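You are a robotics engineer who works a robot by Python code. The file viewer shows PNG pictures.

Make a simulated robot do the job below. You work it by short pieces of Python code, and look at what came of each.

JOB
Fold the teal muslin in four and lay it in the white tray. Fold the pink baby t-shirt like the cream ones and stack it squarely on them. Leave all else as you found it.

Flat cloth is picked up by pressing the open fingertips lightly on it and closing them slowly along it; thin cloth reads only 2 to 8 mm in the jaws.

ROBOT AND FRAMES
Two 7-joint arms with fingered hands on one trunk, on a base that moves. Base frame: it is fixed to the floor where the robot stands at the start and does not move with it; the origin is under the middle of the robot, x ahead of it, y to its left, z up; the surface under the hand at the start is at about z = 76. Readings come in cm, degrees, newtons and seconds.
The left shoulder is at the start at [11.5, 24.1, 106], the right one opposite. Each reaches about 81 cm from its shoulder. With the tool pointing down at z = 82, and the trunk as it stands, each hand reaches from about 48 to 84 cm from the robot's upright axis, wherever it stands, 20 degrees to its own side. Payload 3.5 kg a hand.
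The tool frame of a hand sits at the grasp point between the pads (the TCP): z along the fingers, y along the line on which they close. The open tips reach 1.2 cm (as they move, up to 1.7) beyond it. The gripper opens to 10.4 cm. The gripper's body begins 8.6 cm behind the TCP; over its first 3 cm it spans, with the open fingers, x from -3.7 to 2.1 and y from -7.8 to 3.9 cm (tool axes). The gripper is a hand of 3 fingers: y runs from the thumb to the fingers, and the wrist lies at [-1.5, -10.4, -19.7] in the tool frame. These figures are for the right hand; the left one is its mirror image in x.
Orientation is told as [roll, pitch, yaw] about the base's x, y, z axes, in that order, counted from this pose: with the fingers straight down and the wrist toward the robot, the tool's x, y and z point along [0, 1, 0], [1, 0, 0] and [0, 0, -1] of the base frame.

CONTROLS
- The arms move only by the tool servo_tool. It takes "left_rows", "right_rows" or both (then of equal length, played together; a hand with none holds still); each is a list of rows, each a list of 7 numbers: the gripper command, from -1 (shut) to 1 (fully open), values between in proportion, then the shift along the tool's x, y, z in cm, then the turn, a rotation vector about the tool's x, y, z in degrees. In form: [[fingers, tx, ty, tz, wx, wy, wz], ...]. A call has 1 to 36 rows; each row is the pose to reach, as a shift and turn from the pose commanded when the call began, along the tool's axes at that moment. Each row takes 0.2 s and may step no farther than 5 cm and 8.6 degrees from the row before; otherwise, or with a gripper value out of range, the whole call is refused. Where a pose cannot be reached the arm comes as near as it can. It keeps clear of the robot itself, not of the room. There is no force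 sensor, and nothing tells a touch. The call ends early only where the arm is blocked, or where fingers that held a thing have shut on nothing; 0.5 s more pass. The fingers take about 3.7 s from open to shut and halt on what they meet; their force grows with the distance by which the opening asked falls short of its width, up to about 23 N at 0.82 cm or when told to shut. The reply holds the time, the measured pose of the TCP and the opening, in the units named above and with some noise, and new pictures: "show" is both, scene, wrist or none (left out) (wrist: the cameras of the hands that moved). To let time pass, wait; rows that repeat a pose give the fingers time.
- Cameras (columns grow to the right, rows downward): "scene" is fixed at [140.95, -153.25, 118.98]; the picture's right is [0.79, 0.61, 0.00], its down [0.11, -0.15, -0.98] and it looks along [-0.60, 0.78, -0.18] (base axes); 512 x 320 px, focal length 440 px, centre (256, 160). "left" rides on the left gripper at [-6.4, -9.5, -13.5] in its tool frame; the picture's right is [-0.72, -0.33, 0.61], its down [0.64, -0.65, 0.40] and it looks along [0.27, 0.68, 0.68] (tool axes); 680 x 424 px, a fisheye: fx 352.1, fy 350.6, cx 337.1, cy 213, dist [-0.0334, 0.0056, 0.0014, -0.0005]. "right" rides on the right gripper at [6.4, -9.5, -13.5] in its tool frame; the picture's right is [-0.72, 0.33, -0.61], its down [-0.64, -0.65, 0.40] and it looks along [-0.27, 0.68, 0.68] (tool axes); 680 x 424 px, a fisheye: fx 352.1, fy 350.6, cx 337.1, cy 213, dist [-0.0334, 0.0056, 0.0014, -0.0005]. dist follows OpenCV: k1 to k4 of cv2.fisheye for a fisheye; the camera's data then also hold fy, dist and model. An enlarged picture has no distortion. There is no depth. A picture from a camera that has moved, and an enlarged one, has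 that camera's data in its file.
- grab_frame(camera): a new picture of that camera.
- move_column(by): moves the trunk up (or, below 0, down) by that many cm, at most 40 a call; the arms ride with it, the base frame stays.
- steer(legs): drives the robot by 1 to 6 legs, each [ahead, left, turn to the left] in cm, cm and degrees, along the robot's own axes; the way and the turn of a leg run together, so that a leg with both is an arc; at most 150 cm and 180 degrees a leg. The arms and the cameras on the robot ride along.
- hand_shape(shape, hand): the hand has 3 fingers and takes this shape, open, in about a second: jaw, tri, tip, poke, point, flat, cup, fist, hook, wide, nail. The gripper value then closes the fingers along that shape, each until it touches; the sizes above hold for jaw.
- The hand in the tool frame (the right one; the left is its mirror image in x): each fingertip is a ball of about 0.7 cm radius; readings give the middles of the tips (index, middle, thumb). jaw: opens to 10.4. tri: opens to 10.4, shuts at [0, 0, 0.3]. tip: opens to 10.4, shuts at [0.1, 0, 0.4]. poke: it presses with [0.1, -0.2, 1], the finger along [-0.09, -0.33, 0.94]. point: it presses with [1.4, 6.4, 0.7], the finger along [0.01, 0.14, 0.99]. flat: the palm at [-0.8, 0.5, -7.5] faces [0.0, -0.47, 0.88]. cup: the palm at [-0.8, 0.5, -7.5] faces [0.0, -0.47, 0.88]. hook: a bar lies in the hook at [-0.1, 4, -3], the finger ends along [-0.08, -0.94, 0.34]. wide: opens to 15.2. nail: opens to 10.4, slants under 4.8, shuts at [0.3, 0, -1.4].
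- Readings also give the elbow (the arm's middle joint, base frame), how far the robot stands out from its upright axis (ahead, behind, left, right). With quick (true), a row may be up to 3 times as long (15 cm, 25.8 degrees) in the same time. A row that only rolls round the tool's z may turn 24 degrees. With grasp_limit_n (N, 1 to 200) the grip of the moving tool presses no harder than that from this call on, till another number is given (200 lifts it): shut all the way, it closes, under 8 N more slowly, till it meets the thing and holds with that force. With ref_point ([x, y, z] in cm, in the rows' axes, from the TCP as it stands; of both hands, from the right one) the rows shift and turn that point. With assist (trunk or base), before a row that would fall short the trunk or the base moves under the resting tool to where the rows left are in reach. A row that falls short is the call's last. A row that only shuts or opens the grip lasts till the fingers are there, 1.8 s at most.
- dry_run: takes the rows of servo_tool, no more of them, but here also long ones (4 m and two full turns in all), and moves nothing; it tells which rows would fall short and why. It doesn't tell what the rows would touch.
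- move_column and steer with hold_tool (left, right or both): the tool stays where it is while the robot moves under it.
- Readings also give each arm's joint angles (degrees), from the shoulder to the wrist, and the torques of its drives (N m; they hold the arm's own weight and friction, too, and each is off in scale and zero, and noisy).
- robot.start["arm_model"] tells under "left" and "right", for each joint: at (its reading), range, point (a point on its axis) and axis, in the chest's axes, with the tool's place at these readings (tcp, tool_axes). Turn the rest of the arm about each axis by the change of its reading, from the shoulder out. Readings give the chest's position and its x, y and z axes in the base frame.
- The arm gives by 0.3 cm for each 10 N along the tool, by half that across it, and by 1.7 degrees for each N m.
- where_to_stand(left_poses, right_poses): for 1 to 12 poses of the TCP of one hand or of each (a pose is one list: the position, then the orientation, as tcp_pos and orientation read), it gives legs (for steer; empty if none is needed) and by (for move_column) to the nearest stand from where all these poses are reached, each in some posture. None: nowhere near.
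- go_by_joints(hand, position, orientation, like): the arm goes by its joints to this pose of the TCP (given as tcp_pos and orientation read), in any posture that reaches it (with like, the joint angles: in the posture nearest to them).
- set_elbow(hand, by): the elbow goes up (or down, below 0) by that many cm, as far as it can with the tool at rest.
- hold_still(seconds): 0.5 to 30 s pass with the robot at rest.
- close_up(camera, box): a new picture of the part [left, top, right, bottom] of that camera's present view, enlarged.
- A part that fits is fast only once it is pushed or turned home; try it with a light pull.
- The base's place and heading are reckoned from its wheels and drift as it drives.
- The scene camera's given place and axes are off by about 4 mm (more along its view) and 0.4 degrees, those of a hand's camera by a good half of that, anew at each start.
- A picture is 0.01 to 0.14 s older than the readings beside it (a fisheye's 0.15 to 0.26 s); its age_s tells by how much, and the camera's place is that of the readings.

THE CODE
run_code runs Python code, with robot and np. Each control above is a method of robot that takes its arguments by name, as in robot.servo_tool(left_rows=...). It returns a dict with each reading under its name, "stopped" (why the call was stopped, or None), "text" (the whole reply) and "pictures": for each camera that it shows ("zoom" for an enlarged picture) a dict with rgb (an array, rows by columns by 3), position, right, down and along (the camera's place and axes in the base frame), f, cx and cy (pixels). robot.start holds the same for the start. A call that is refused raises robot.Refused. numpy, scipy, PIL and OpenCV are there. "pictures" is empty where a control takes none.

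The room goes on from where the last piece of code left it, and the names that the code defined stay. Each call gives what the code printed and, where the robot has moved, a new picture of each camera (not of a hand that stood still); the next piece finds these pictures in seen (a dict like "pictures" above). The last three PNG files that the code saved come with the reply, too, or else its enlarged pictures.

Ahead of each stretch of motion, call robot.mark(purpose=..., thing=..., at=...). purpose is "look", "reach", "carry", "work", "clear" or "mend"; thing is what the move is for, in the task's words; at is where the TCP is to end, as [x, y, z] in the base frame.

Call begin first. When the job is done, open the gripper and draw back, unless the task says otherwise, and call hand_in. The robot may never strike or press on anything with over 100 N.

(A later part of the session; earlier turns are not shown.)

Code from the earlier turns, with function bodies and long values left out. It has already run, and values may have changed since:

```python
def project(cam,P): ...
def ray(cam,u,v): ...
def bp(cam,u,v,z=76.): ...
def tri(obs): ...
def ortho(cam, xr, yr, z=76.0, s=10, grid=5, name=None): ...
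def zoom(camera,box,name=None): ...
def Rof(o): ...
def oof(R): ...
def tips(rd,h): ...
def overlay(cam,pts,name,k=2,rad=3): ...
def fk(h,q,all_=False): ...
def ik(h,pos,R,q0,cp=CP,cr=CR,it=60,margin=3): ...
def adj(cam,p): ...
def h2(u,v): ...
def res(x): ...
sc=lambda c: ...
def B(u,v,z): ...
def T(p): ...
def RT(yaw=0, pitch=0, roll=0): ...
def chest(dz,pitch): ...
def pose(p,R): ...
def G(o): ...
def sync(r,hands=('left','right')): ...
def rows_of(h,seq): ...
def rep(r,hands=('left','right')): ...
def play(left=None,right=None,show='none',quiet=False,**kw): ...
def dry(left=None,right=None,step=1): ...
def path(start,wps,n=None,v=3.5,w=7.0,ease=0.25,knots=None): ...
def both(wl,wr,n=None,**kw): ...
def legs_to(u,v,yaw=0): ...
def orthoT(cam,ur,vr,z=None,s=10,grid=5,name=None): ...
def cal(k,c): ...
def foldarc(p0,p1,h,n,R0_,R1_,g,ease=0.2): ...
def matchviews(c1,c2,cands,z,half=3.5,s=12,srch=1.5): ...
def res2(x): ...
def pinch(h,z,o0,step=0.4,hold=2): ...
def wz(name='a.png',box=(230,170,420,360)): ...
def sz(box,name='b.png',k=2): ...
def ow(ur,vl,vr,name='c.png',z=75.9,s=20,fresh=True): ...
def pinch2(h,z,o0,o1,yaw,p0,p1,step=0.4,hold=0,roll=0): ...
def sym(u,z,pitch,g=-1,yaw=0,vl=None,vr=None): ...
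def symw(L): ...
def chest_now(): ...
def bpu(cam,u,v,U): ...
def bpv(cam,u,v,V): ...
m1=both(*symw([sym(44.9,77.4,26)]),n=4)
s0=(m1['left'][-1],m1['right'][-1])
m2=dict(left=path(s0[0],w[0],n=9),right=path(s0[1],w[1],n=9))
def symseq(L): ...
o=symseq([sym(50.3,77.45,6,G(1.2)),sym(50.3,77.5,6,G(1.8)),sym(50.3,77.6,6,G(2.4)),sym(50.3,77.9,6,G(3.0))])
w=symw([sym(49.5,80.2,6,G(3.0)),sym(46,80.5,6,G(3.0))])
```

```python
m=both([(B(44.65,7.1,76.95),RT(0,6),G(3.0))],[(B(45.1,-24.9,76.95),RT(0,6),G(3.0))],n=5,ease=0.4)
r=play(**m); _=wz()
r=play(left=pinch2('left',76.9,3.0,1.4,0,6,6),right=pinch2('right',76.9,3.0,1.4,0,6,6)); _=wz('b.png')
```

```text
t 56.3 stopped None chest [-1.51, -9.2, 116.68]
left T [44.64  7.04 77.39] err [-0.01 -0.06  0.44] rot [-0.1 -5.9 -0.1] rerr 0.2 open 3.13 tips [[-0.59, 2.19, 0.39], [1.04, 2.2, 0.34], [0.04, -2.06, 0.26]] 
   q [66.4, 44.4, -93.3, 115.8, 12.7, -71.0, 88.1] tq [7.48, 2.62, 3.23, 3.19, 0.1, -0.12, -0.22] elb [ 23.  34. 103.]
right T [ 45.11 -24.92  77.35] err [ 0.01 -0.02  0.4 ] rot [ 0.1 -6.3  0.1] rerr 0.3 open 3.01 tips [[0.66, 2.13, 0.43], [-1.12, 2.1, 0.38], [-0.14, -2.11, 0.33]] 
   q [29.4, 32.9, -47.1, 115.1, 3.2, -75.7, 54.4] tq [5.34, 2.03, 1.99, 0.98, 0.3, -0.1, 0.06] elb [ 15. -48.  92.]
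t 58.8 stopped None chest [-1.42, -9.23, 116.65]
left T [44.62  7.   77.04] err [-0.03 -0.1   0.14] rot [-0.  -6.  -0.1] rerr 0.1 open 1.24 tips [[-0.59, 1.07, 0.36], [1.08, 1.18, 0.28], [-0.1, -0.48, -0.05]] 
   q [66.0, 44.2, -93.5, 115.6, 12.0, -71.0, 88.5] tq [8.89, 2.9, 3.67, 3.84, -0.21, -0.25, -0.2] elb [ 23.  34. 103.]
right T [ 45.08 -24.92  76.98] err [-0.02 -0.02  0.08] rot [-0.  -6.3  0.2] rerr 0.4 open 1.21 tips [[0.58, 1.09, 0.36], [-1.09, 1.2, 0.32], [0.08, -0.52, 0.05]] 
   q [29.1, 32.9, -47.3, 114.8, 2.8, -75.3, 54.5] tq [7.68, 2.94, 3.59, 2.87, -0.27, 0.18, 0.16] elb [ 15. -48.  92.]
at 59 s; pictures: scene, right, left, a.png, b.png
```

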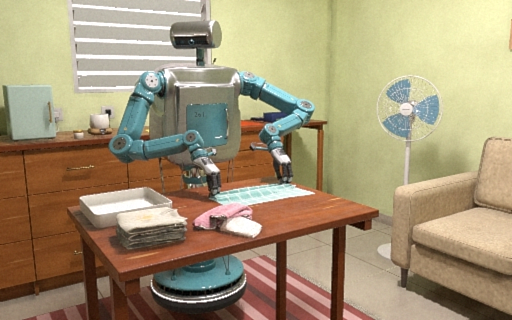

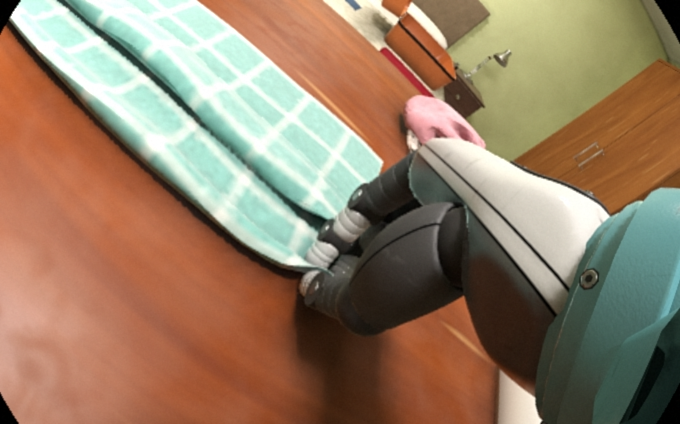

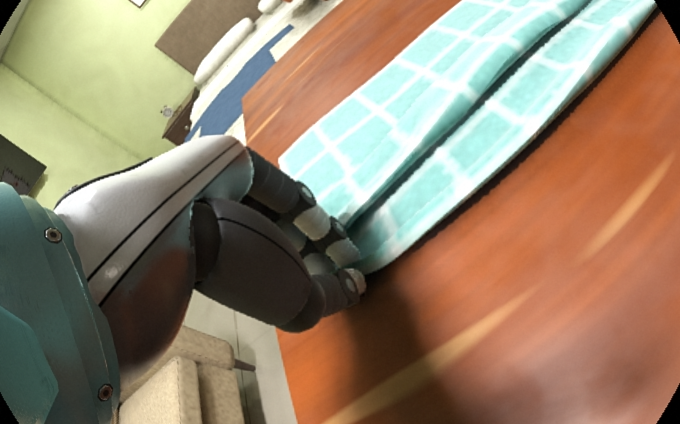

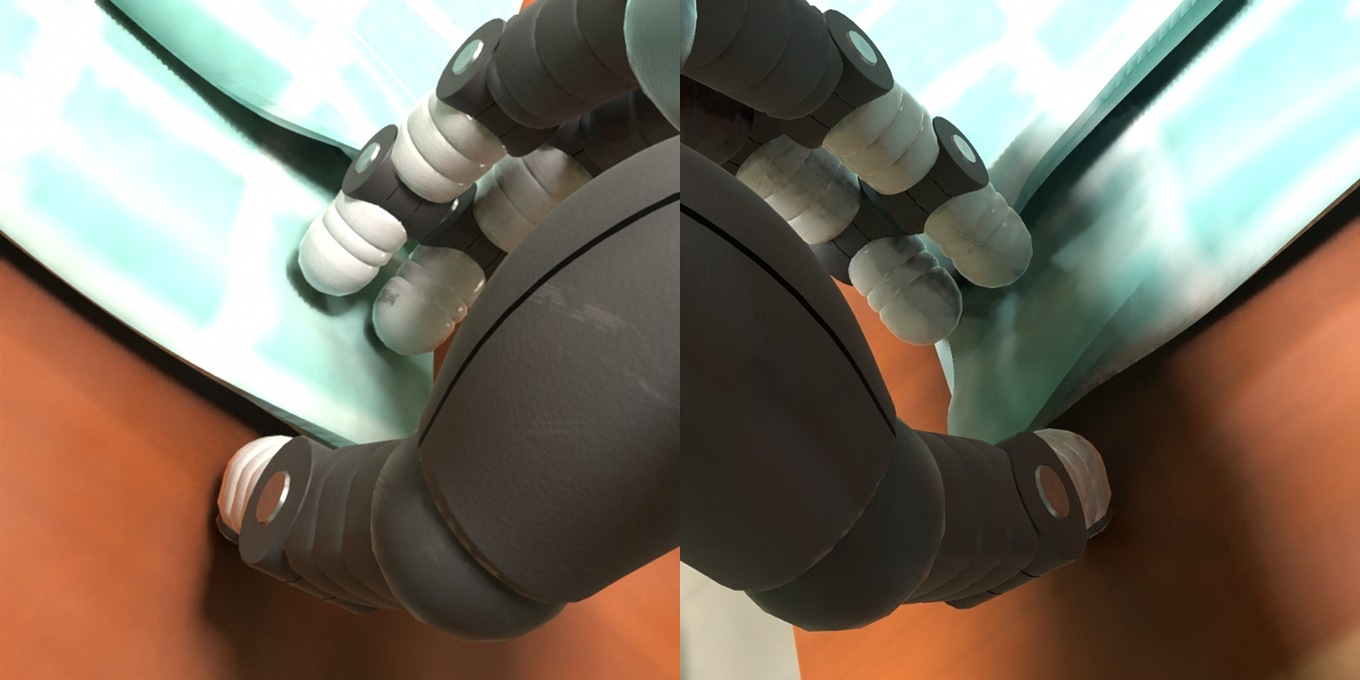

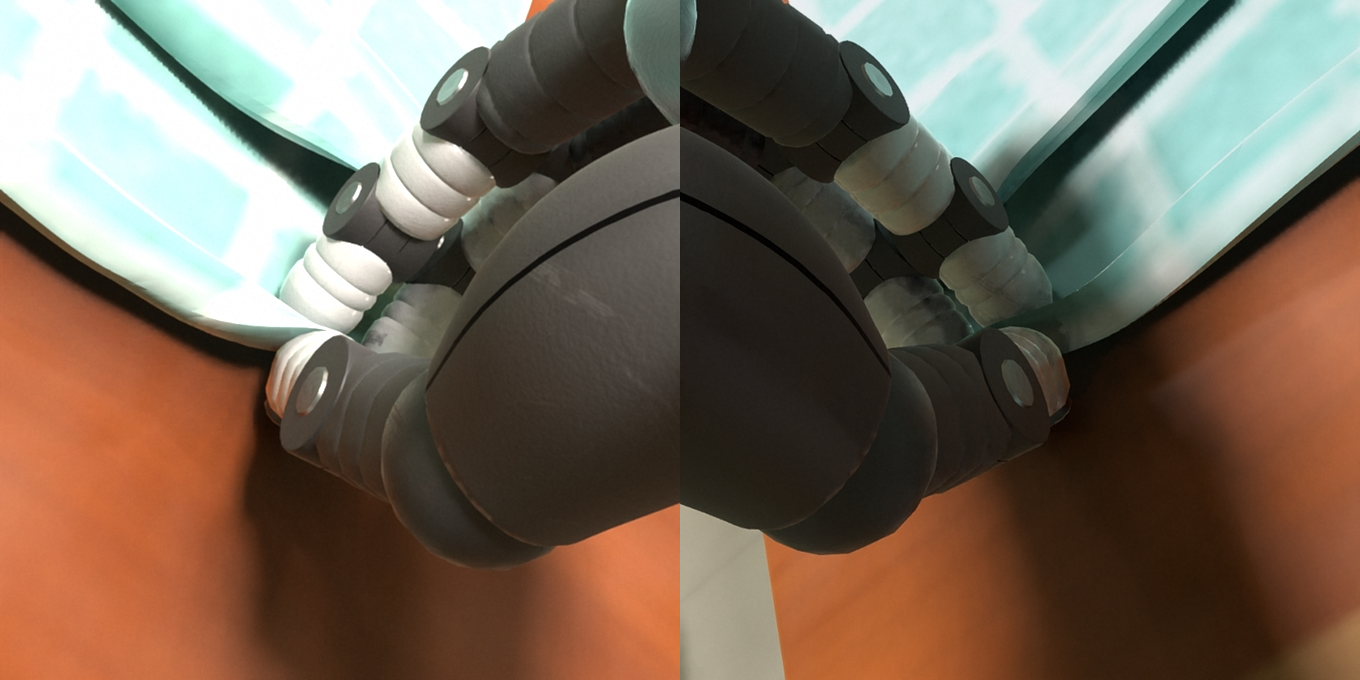

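```python
r=play(left=pinch2('left',76.9,1.4,0,0,6,6,hold=2,step=0.47),right=pinch2('right',76.9,1.4,0,0,6,6,hold=2,step=0.47))
if min(r['left_opening'],r['right_opening'])>0.3:
    VL,VR=7.2,-24.9
    r=play(**both(*symw([sym(46,81,8),sym(56.5,96.5,16)]),v=2.2)); s1=sz([180,110,340,210],'a.png')
else: _=wz()
```

```text
t 60.9 stopped None chest [-1.43, -9.21, 116.65]
left T [44.63  7.01 77.11] err [-0.02 -0.09  0.21] rot [-0.  -6.1 -0.1] rerr 0.1 open 0.47 tips [[-0.58, 1.01, 0.42], [1.07, 0.46, 0.1], [-0.2, -0.34, 0.18]] 
   q [66.1, 44.2, -93.5, 115.7, 11.9, -71.1, 88.5] tq [8.13, 2.44, 3.6, 4.13, -0.12, -0.21, -0.17] elb [ 23.  34. 103.]
right T [ 45.07 -24.87  77.02] err [-0.03  0.03  0.12] rot [ 0.1 -6.3  0.2] rerr 0.4 open 0.43 tips [[0.24, 1.02, 0.18], [-1.14, 0.76, 0.15], [-0.05, -0.36, 0.04]] 
   q [29.2, 32.9, -47.3, 114.9, 2.8, -75.3, 54.5] tq [7.38, 3.09, 3.57, 2.08, -0.43, 0.0, 0.12] elb [ 15. -48.  92.]
t 64.5 stopped None chest [-1.37, -9.25, 116.6]
left T [56.52  7.12 96.53] err [ 0.02 -0.08  0.03] rot [  0.  -16.   -0.3] rerr 0.3 open 0.09 tips [[-0.27, 0.94, 0.45], [1.18, 0.42, 0.22], [0.33, -0.09, -0.02]] 
   q [88.0, 42.3, -82.9, 110.0, 32.0, -73.0, 73.5] tq [12.69, 1.61, 6.29, 1.8, -0.93, -0.24, -0.26] elb [ 27.  33. 112.]
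right T [ 56.5  -24.91  96.44] err [-0.   -0.01 -0.06] rot [  0.1 -16.2  -0. ] rerr 0.2 open 0.43 tips [[0.24, 1.02, 0.18], [-1.14, 0.76, 0.15], [-0.19, -0.29, -0.01]] 
   q [54.8, 26.3, -39.0, 110.3, 14.9, -87.4, 43.3] tq [12.48, 1.64, 4.91, 1.82, -0.72, 0.38, 0.09] elb [ 25. -45.  98.]
at 65 s; pictures: scene, right, left, a.png
```

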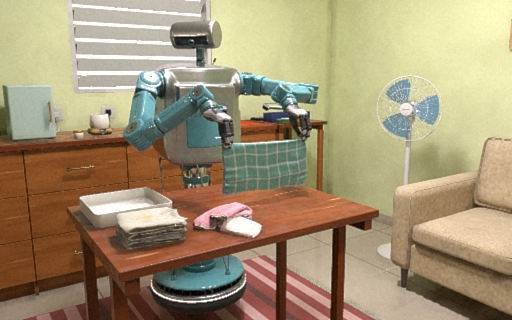

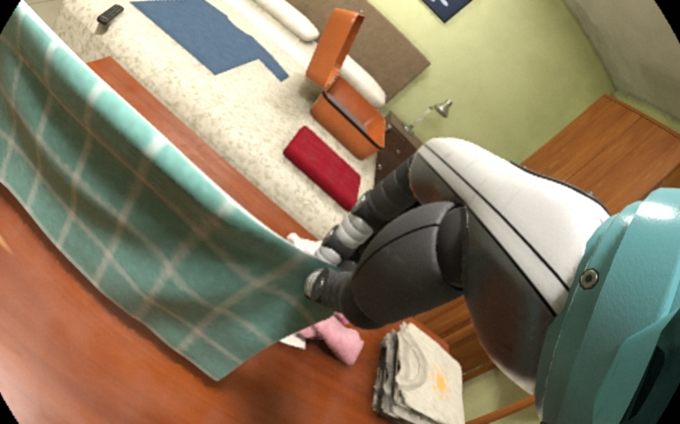

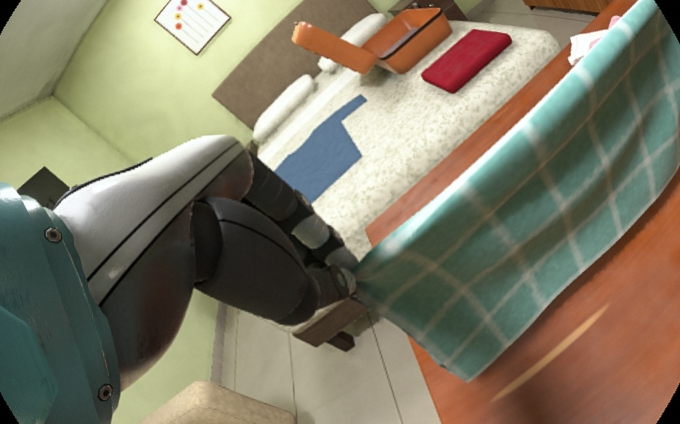

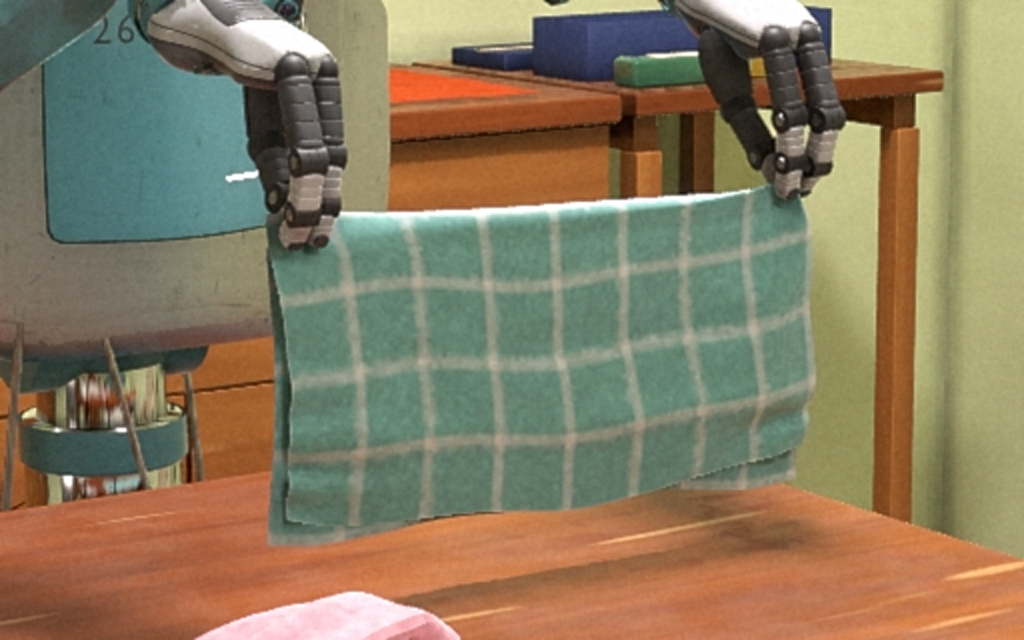

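```python
robot.mark(purpose='work',thing='teal muslin: lay the first fold flat',at=list(B(37,VR,77.4)))
m=both(*symw([sym(54.8,94.2,16),sym(46.5,85.8,20),sym(39.5,78.9,28),sym(37.2,77.5,32)]),v=2.0)
d=dry(**m)
if 'every row' in d['text']:
    r=play(**m); s1=sz([180,150,320,237],'a.png'); _=ow((32,62),(-15,15),(-33,-3),s=16,z=76.2)
```

```text
every row is in reach
left fingertips at the last pose, as now bent (base frame): [[38.3, -6.4, 77.6], [38.3, -4.8, 77.5], [37.5, -5.5, 77.4]]
right fingertips at the last pose, as now bent (base frame): [[27.6, -36.1, 77.8], [27.0, -37.3, 77.7], [26.3, -36.1, 77.3]]
t 69.4 stopped None chest [-1.36, -9.25, 116.56]
left T [37.18  7.14 77.46] err [-0.02 -0.06 -0.04] rot [  0.1 -31.8  -0.3] rerr 0.3 open 0.09 tips [[-0.27, 0.94, 0.45], [1.18, 0.42, 0.22], [0.33, -0.09, -0.02]] 
   q [50.3, 46.5, -105.8, 125.9, -38.7, -87.4, 105.5] tq [6.72, 3.64, 2.94, 5.54, -0.85, -0.83, -0.21] elb [18. 35. 98.]
right T [ 37.17 -24.9   77.47] err [-0.03 -0.   -0.03] rot [  0.  -31.8   0.2] rerr 0.3 open 0.43 tips [[0.24, 1.02, 0.18], [-1.14, 0.76, 0.15], [-0.06, -0.25, 0.04]] 
   q [6.0, 39.8, -54.9, 125.8, -47.8, -64.1, 79.4] tq [3.51, 4.02, 3.18, 4.07, -0.81, -0.23, 0.19] elb [  4. -51.  91.]
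at 69 s; pictures: scene, right, left, a.png, c.png
```

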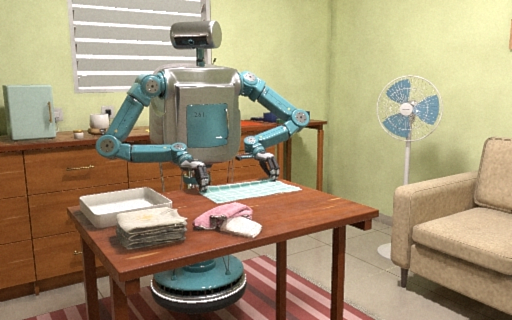

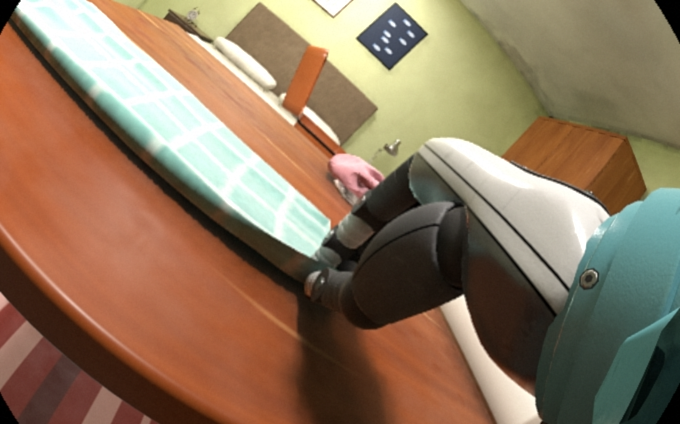

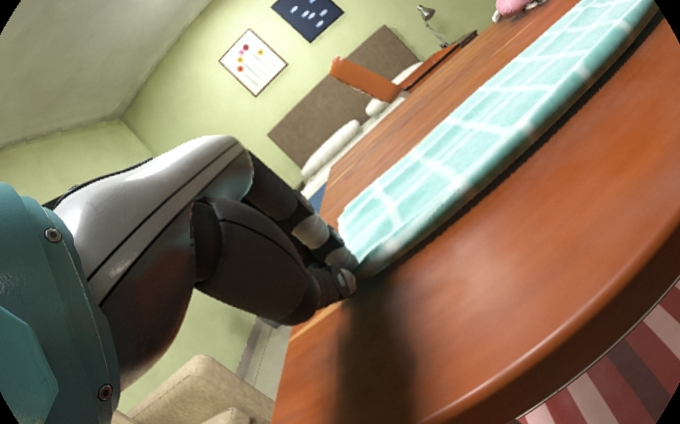

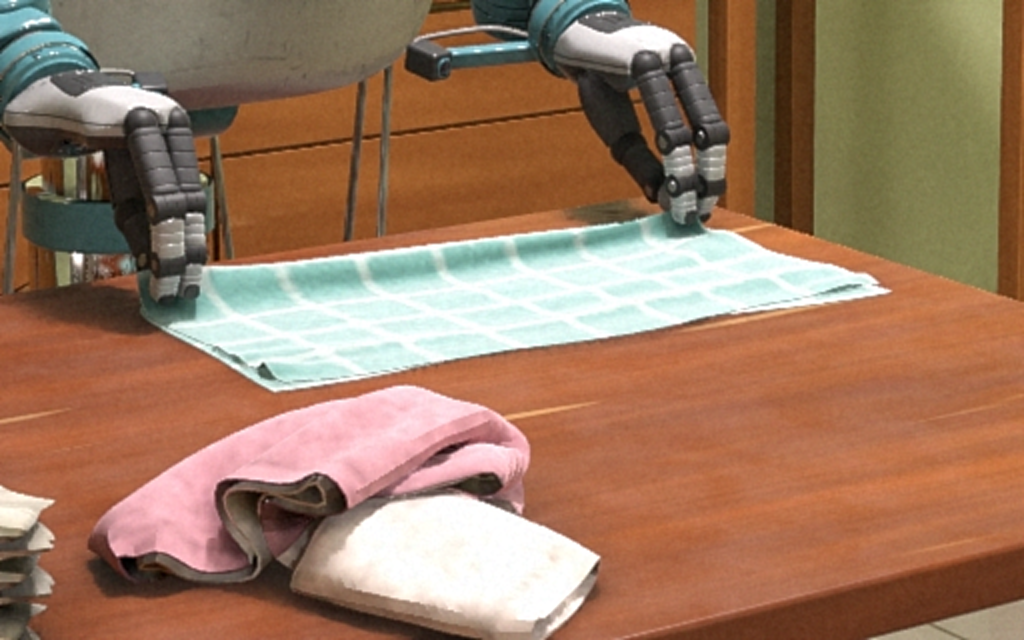

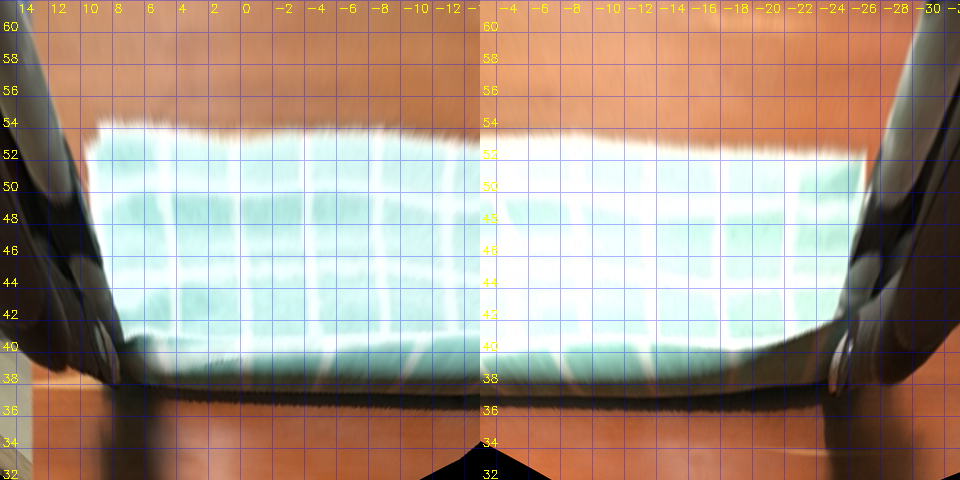

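```python
o=symseq([sym(37.0,77.7,32,G(1.0)),sym(36.8,78.0,32,G(1.6)),sym(36.5,78.3,32,G(2.2)),sym(36.0,78.9,31,G(2.8))])
wl=[(B(35.6,7.0,81.5),RT(-6,22),G(3.4)),(B(44,0,85),RT(-50,8),G(4.4)),(B(51.3,-8.7,83),RT(-90,2),G(4.4))]
wr=[(B(35.6,-24.7,81.5),RT(6,22),G(3.4)),(B(37,-18,85),RT(50,8),G(4.4)),(B(37.7,-8.7,83),RT(90,2),G(4.4))]
L=o['left']+path(o['left'][-1],wl,n=20); Rr=o['right']+path(o['right'][-1],wr,n=20)
d=dry(left=L+[(B(51.3,-8.7,77),RT(-90,2),-1),(B(51.3,-8.7,87),RT(-90,5),-1),(B(51.3,-8.7,97),RT(-90,8),-1),(B(51.3,-8.7,102),RT(-90,10),-1)],right=Rr+[(B(37.7,-8.7,77),RT(90,2),-1),(B(37.7,-8.7,87),RT(90,5),-1),(B(37.7,-8.7,97),RT(90,8),-1),(B(37.7,-8.7,102),RT(90,10),-1)])
```

```text
every row is in reach
left fingertips at the last pose, as now bent (base frame): [[44.7, -26.3, 101.7], [46.3, -26.4, 101.9], [45.6, -25.6, 102.0]]
right fingertips at the last pose, as now bent (base frame): [[32.6, -19.9, 101.9], [33.9, -20.5, 101.9], [32.5, -21.2, 101.8]]
at 69 s; pictures: scene
```

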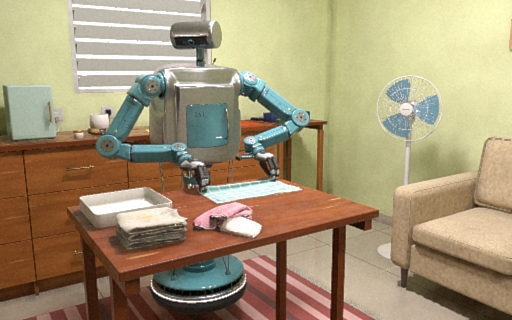

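```python
robot.mark(purpose='reach',thing='teal muslin: middle of both long edges',at=list(B(37.7,-8.7,77.2)))
r=play(left=L,right=Rr); s1=sz([180,150,320,237],'a.png'); cl_,cr_=ow((30,60),(-30,14),(-30,14),s=14,z=76.3)
```

```text
t 75.0 stopped None chest [-1.39, -9.24, 116.65]
left T [51.26 -8.76 83.01] err [-0.04 -0.06  0.01] rot [  0.   -1.9 -89.9] rerr 0.1 open 4.28 tips [[-0.62, 2.92, 0.33], [1.1, 2.85, 0.4], [0.09, -2.91, 0.34]] 
   q [89.0, 15.6, -101.0, 62.9, 121.5, -47.6, -59.1] tq [15.45, 0.34, 5.0, 2.55, 0.26, 0.18, -0.11] elb [ 33.  20. 110.]
right T [37.69 -8.73 82.97] err [-0.01 -0.03 -0.03] rot [ 0.  -2.2 89.9] rerr 0.2 open 4.25 tips [[0.61, 2.75, 0.43], [-1.1, 2.93, 0.36], [-0.02, -2.9, 0.29]] 
   q [62.8, 28.2, -71.5, 104.1, 74.1, -60.3, -24.2] tq [11.19, 0.84, 5.66, 2.18, 0.26, 0.58, 0.24] elb [ 27. -45. 100.]
at 75 s; pictures: scene, right, left, a.png, c.png
```

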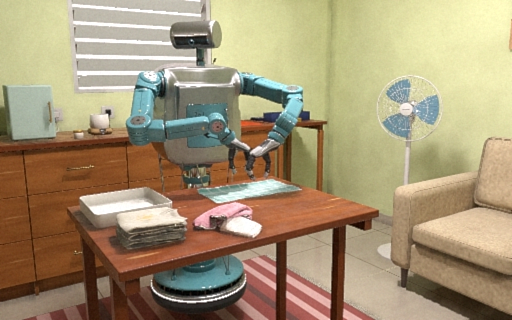

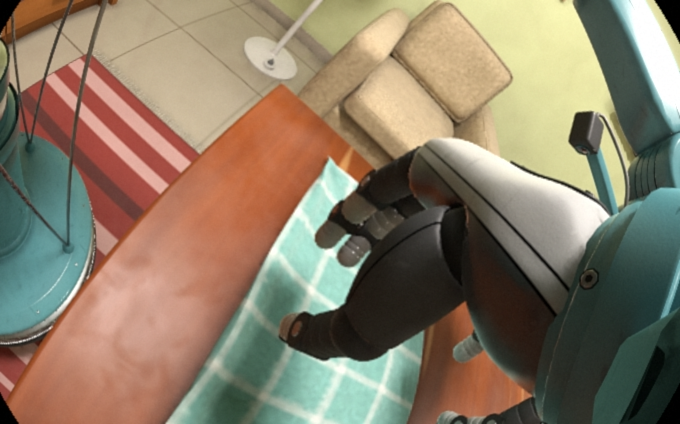

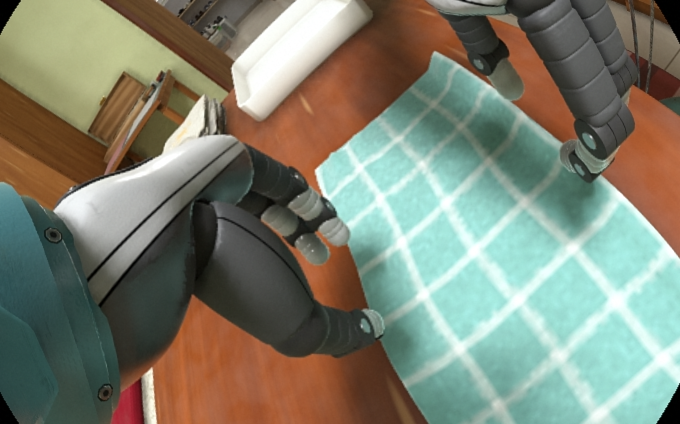

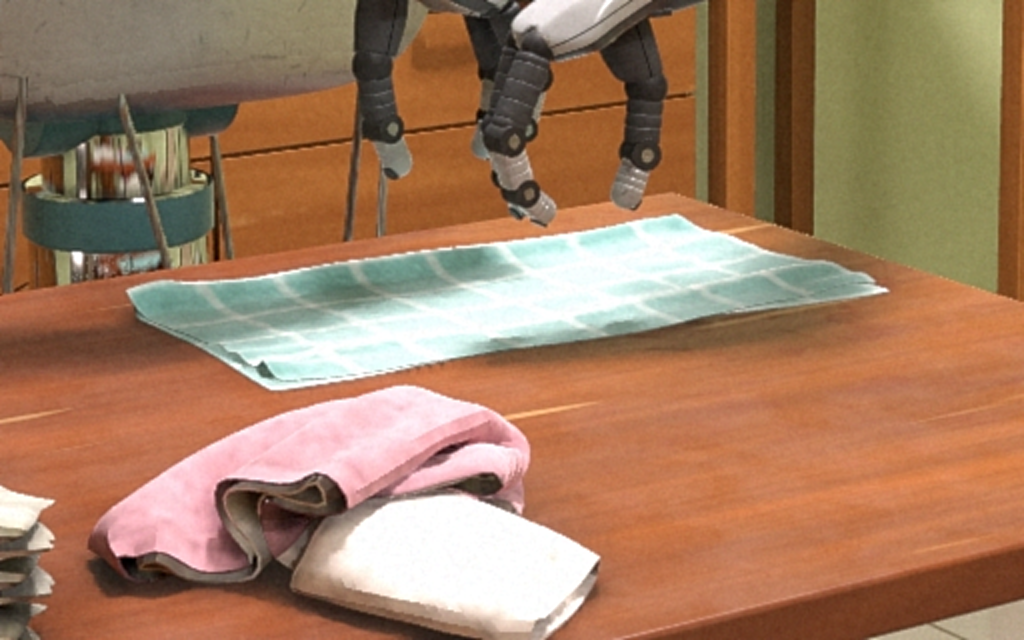

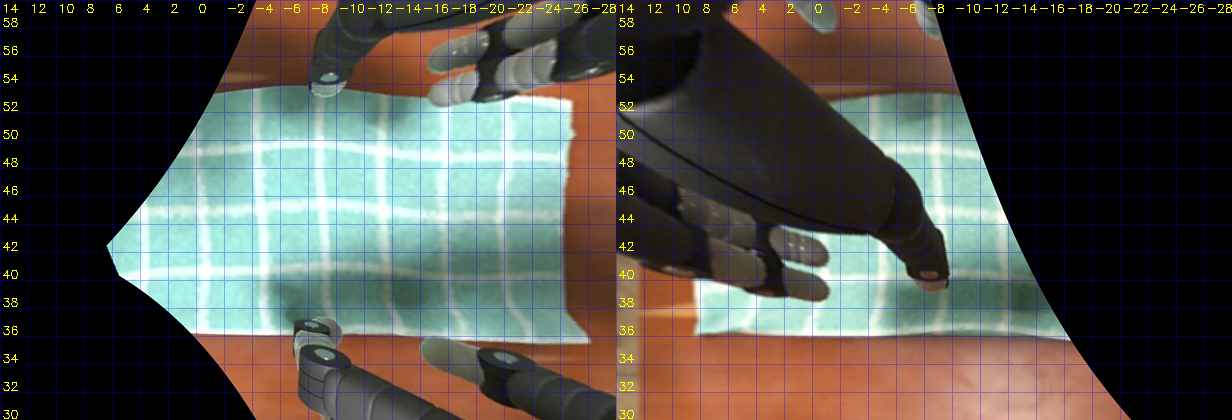

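```python
m=both([(B(51.4,-8.9,77.0),RT(-90,1.5),G(4.4))],[(B(37.9,-9.0,77.0),RT(90,1.5),G(4.4))],n=6,ease=0.4)
r=play(**m)
robot.mark(purpose='work',thing='teal muslin: second fold',at=list(B(37.9,-9,100)))
r=play(left=pinch2('left',76.9,4.4,1.8,-90,1.5,3.5),right=pinch2('right',76.9,4.4,1.8,90,1.5,3.5)); _=wz('b.png'); s1=sz([205,165,305,227],'a.png')
```

```text
t 76.5 stopped None chest [-1.48, -9.22, 116.65]
left T [51.37 -8.97 77.25] err [-0.03 -0.07  0.25] rot [  0.2  -1.4 -89.9] rerr 0.2 open 4.34 tips [[-0.62, 2.92, 0.33], [1.1, 2.85, 0.4], [-0.06, -2.87, 0.26]] 
   q [82.6, 10.9, -101.7, 52.9, 123.2, -46.1, -67.0] tq [13.37, -0.69, 2.55, 2.03, -0.1, -0.06, -0.16] elb [ 32.  18. 107.]
right T [37.93 -8.97 77.25] err [0.03 0.03 0.25] rot [-0.2 -1.5 89.8] rerr 0.3 open 4.31 tips [[0.61, 2.75, 0.43], [-1.1, 2.93, 0.36], [-0.04, -2.98, 0.31]] 
   q [58.2, 26.7, -73.8, 97.2, 71.8, -55.4, -30.3] tq [9.66, 0.31, 3.55, 1.0, -0.06, 0.36, 0.15] elb [ 26. -44.  98.]
t 78.4 stopped None chest [-1.47, -9.2, 116.63]
left T [51.38 -9.08 77.26] err [-0.02 -0.18  0.36] rot [ -0.1  -3.4 -89.8] rerr 0.2 open 1.83 tips [[-0.6, 1.58, 0.42], [1.2, 1.53, 0.3], [-0.04, -1.4, 0.19]] 
   q [81.5, 11.5, -99.9, 52.5, 124.2, -46.3, -69.0] tq [12.09, 0.28, 1.72, 1.86, -0.5, -0.33, -0.18] elb [ 32.  18. 107.]
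right T [37.9  -8.83 77.24] err [0.   0.17 0.34] rot [-0.1 -3.6 89.7] rerr 0.3 open 1.8 tips [[0.53, 1.53, 0.37], [-1.1, 1.58, 0.39], [0.03, -1.58, 0.19]] 
   q [57.1, 27.4, -73.1, 97.1, 73.3, -53.7, -32.2] tq [9.16, 1.71, 3.18, 0.57, -0.3, -0.48, 0.14] elb [ 25. -45.  98.]
at 79 s; pictures: scene, right, left, b.png, a.png
```

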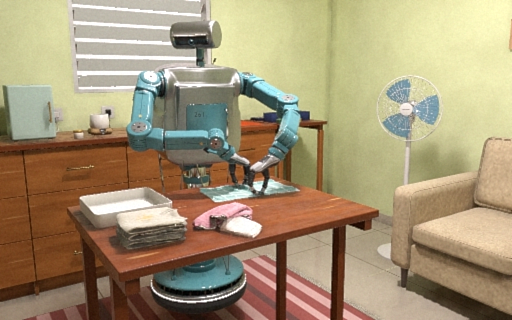

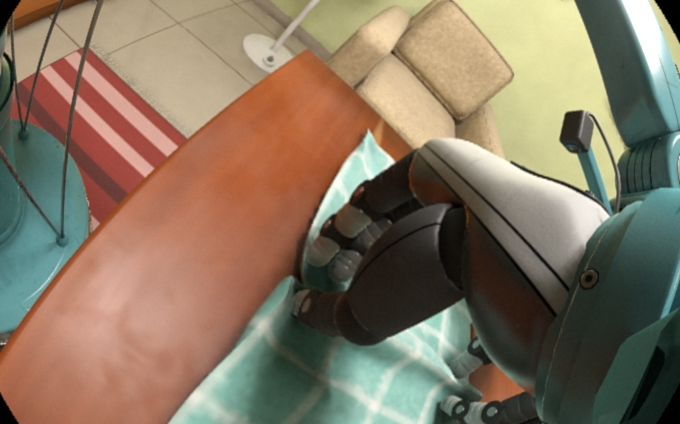

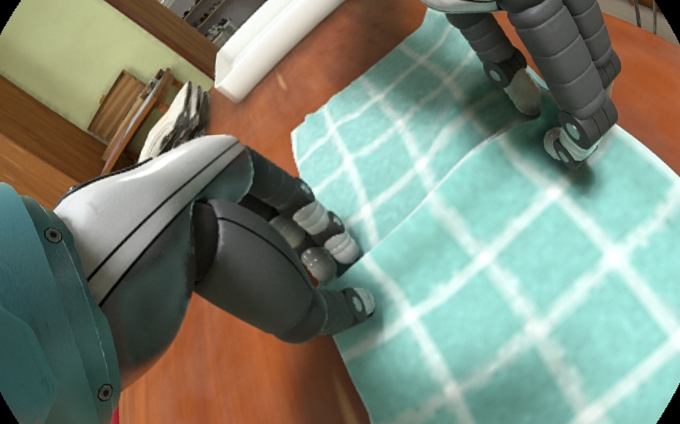

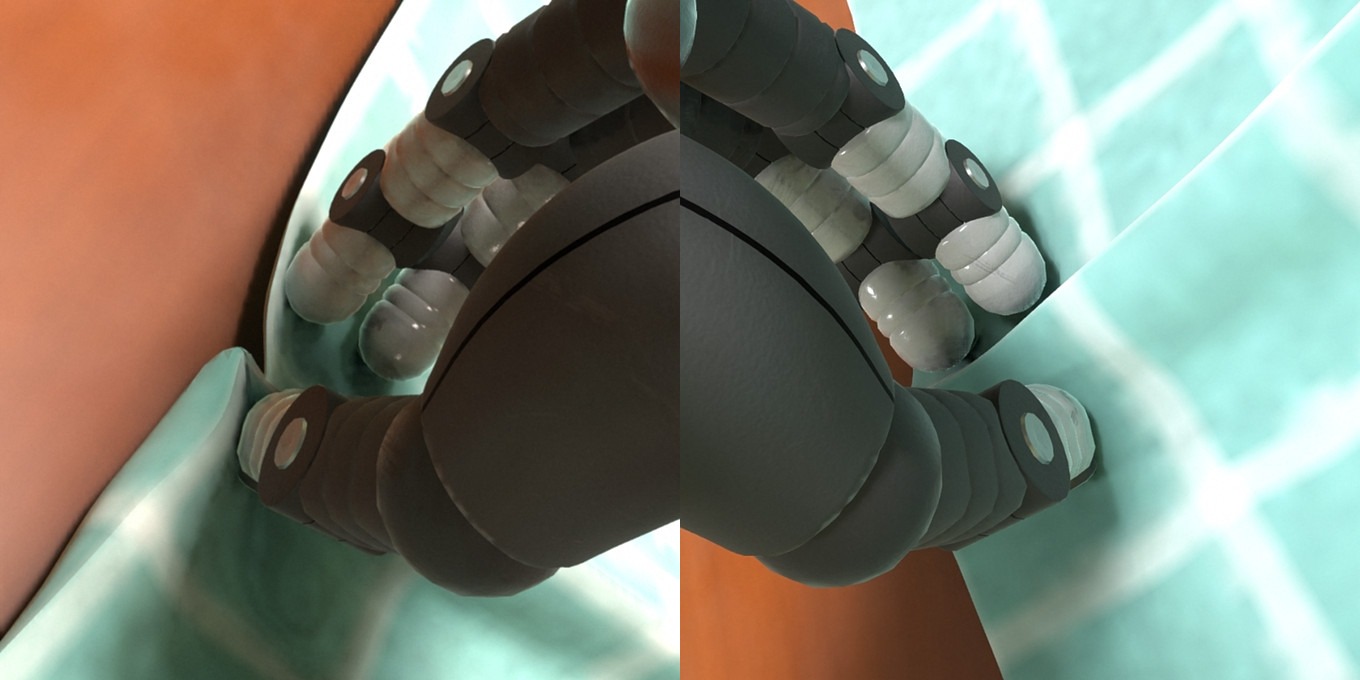

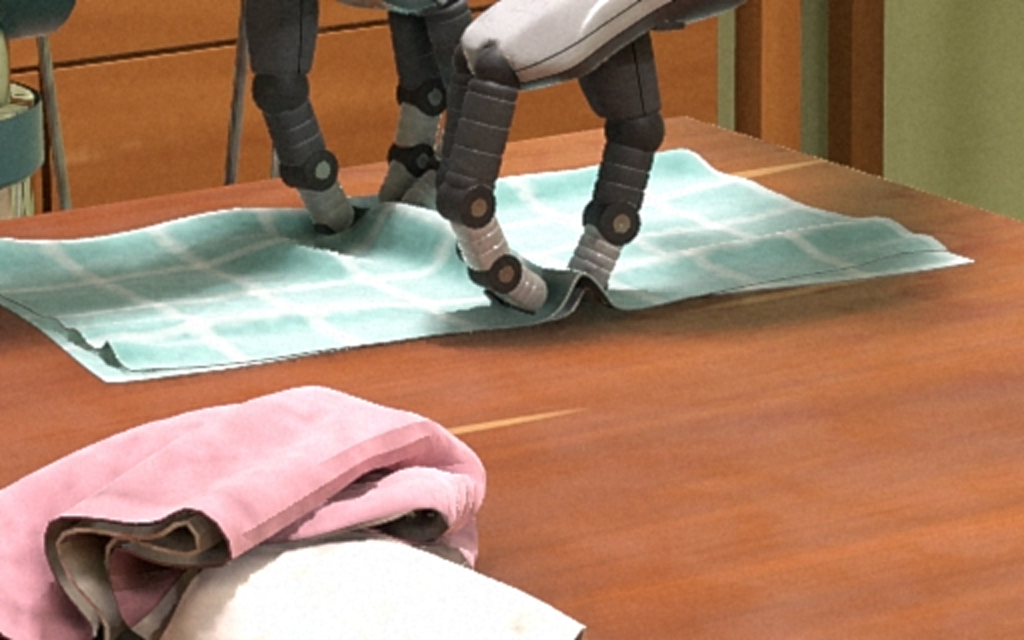

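```python
r=play(left=pinch2('left',76.9,1.8,0,-90,3.5,4,hold=2,step=0.45),right=pinch2('right',76.9,1.8,0,90,3.5,4,hold=2,step=0.45)); _=wz('b.png'); s1=sz([205,165,305,227],'a.png')
```

```text
t 80.5 stopped None chest [-1.45, -9.21, 116.63]
left T [51.27 -9.03 77.18] err [-0.13 -0.13  0.28] rot [  0.   -4.  -89.9] rerr 0.1 open 0.56 tips [[-0.1, 0.91, 0.29], [1.07, 0.59, 0.18], [0.17, -0.44, 0.06]] 
   q [81.1, 12.1, -99.5, 53.2, 124.3, -46.0, -69.5] tq [13.25, 1.13, 2.54, 1.86, -0.52, 0.43, -0.23] elb [ 32.  19. 106.]
right T [37.93 -8.94 77.13] err [0.03 0.06 0.23] rot [-0.4 -4.1 89.8] rerr 0.5 open 0.65 tips [[0.47, 0.65, 0.3], [-1.1, 0.73, 0.18], [-0.01, -0.46, 0.0]] 
   q [56.7, 27.9, -72.9, 97.4, 73.3, -53.0, -32.8] tq [9.24, 1.22, 3.1, 1.31, 0.37, -0.35, 0.16] elb [ 25. -45.  98.]
at 81 s; pictures: scene, right, left, b.png, a.png
```

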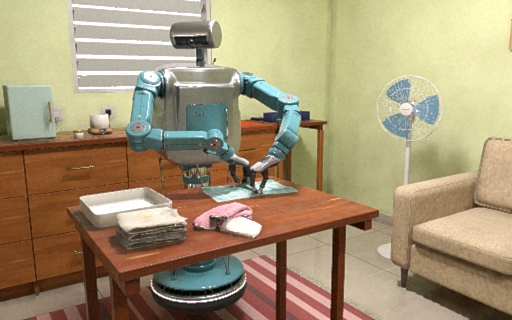

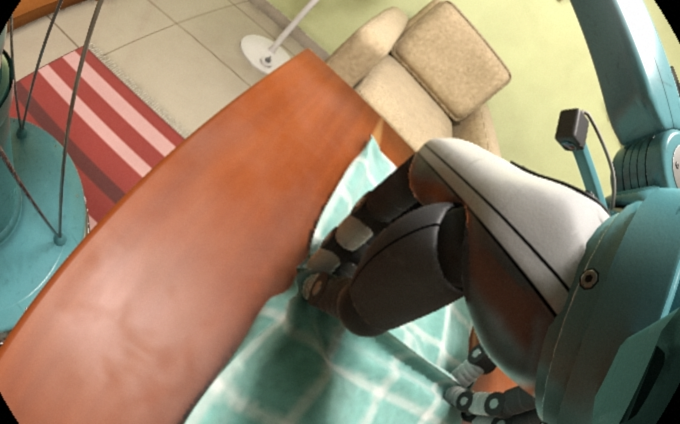

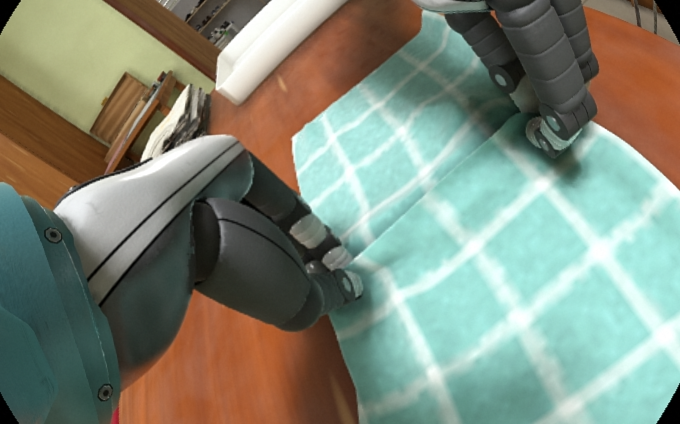

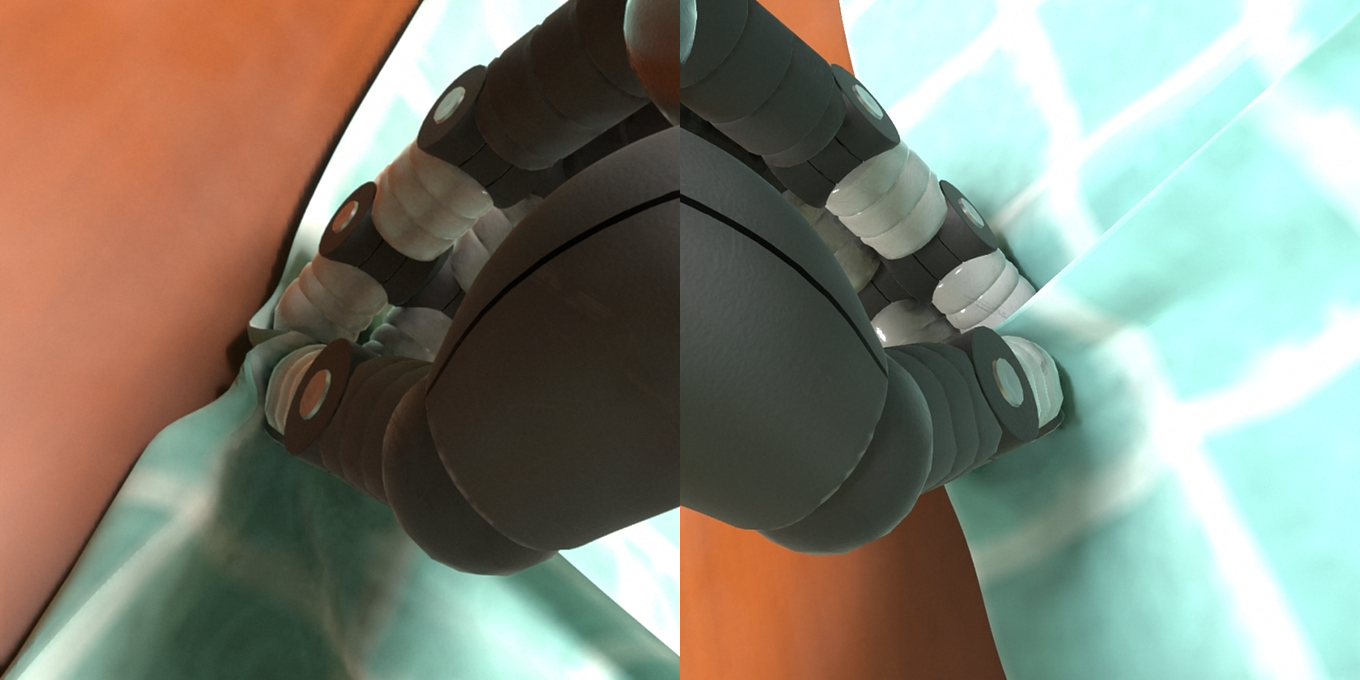

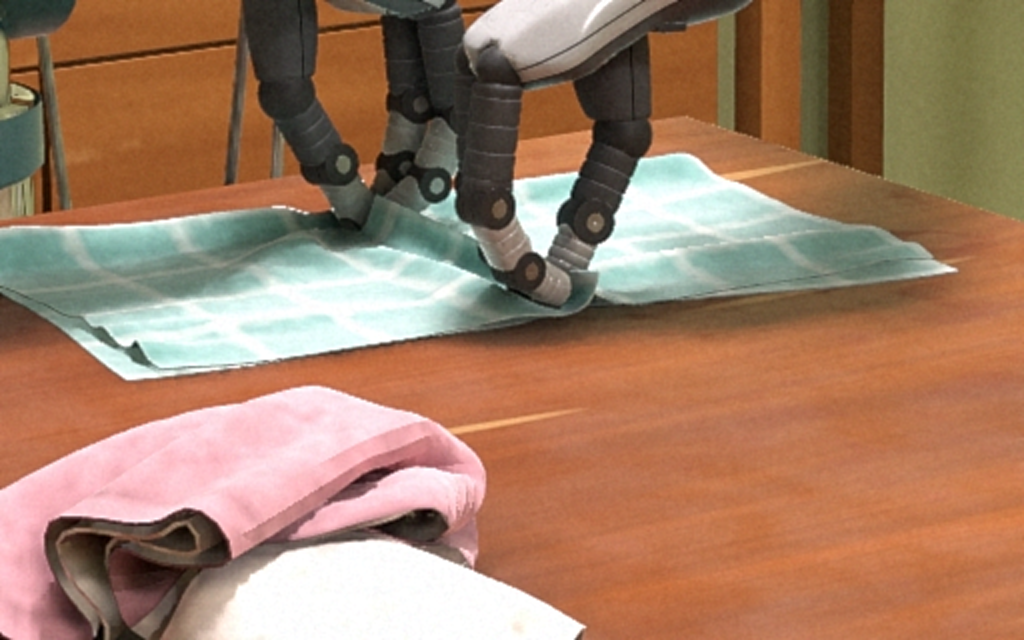

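```python
r=play(**both([(B(51.4,-8.9,85),RT(-90,5),-1)],[(B(37.9,-9.0,85),RT(90,5),-1)],n=6)); s1=sz([195,150,315,225],'a.png')
```

```text
t 82.5 stopped None chest [-1.37, -9.23, 116.6]
left T [51.28 -8.94 84.96] err [-0.12 -0.04 -0.04] rot [ -0.1  -4.9 -89.9] rerr 0.2 open 0.5 tips [[-0.17, 0.88, 0.27], [1.11, 0.56, 0.22], [0.17, -0.44, 0.06]] 
   q [90.1, 17.5, -99.7, 65.0, 124.1, -47.6, -60.2] tq [15.65, 0.9, 5.93, 1.36, 0.13, 0.47, -0.26] elb [ 33.  21. 111.]
right T [37.91 -9.01 85.01] err [ 0.01 -0.01  0.01] rot [ 0.  -4.9 90.2] rerr 0.2 open 0.31 tips [[0.16, 0.83, 0.38], [-1.04, 0.67, 0.34], [-0.09, -0.49, 0.06]] 
   q [63.8, 30.1, -69.9, 105.9, 77.7, -59.6, -25.3] tq [10.87, -0.46, 4.95, 1.98, 0.79, 0.4, 0.21] elb [ 27. -46. 101.]
at 83 s; pictures: scene, right, left, a.png
```

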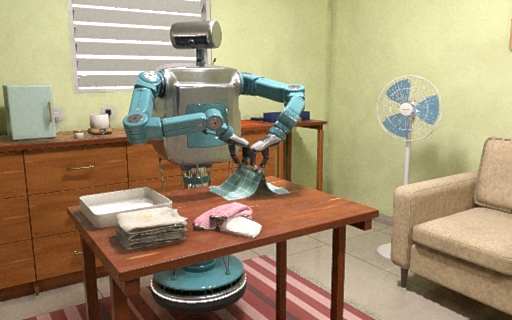

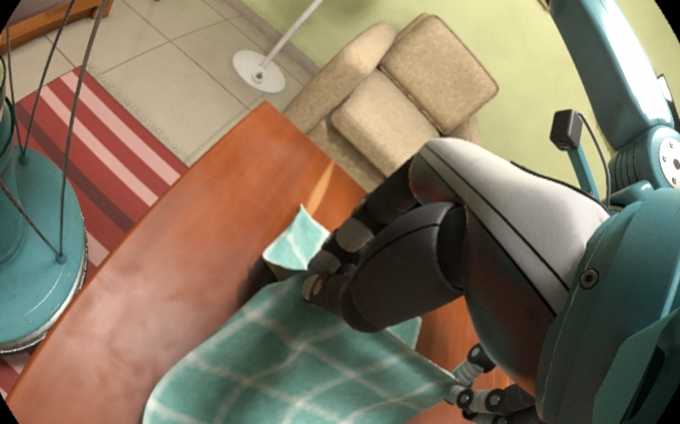

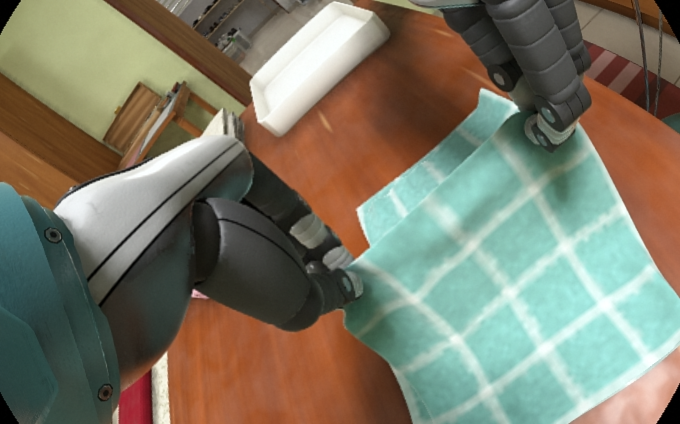

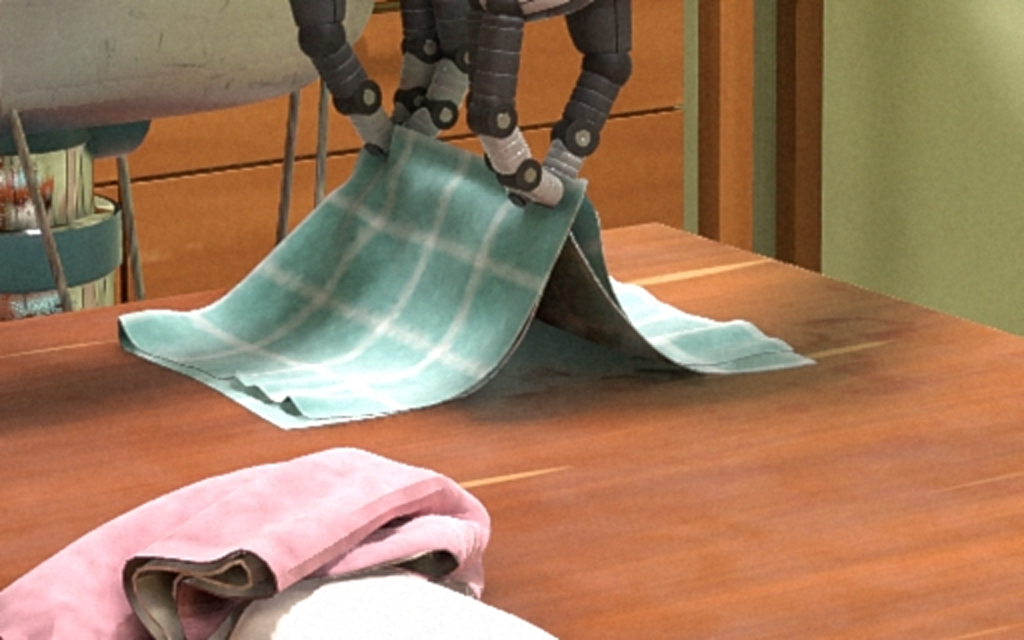

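```python
r=play(**both([(B(51.4,-8.9,93),RT(-90,6),-1),(B(50.4,-10,101),RT(-90,8),-1)],[(B(37.9,-9.0,93),RT(90,6),-1),(B(36.9,-10.1,101),RT(90,8),-1)],v=2.4)); s1=sz([170,110,330,210],'a.png')
```

```text
t 85.1 stopped None chest [-1.35, -9.25, 116.55]
left T [ 50.37 -10.02 100.98] err [-0.03 -0.02 -0.02] rot [  0.  -8. -90.] rerr 0.0 open 0.5 tips [[-0.17, 0.88, 0.27], [1.11, 0.57, 0.24], [0.17, -0.44, 0.06]] 
   q [105.9, 21.6, -95.3, 74.7, 128.3, -54.8, -48.0] tq [15.43, 0.44, 6.53, 0.74, 0.02, 0.62, -0.23] elb [ 33.  23. 119.]
right T [ 36.92 -10.15 101.03] err [ 0.02 -0.05  0.03] rot [-0.1 -7.8 90.1] rerr 0.2 open 0.0 tips [[0.8, 0.24, 0.33], [-1.23, 0.81, 0.36], [-0.39, -0.23, 0.07]] 
   q [77.8, 32.2, -58.2, 115.1, 91.2, -71.4, -13.7] tq [11.69, 0.34, 5.36, 1.02, 0.77, 0.54, 0.36] elb [ 29. -47. 108.]
at 85 s; pictures: scene, right, left, a.png
```

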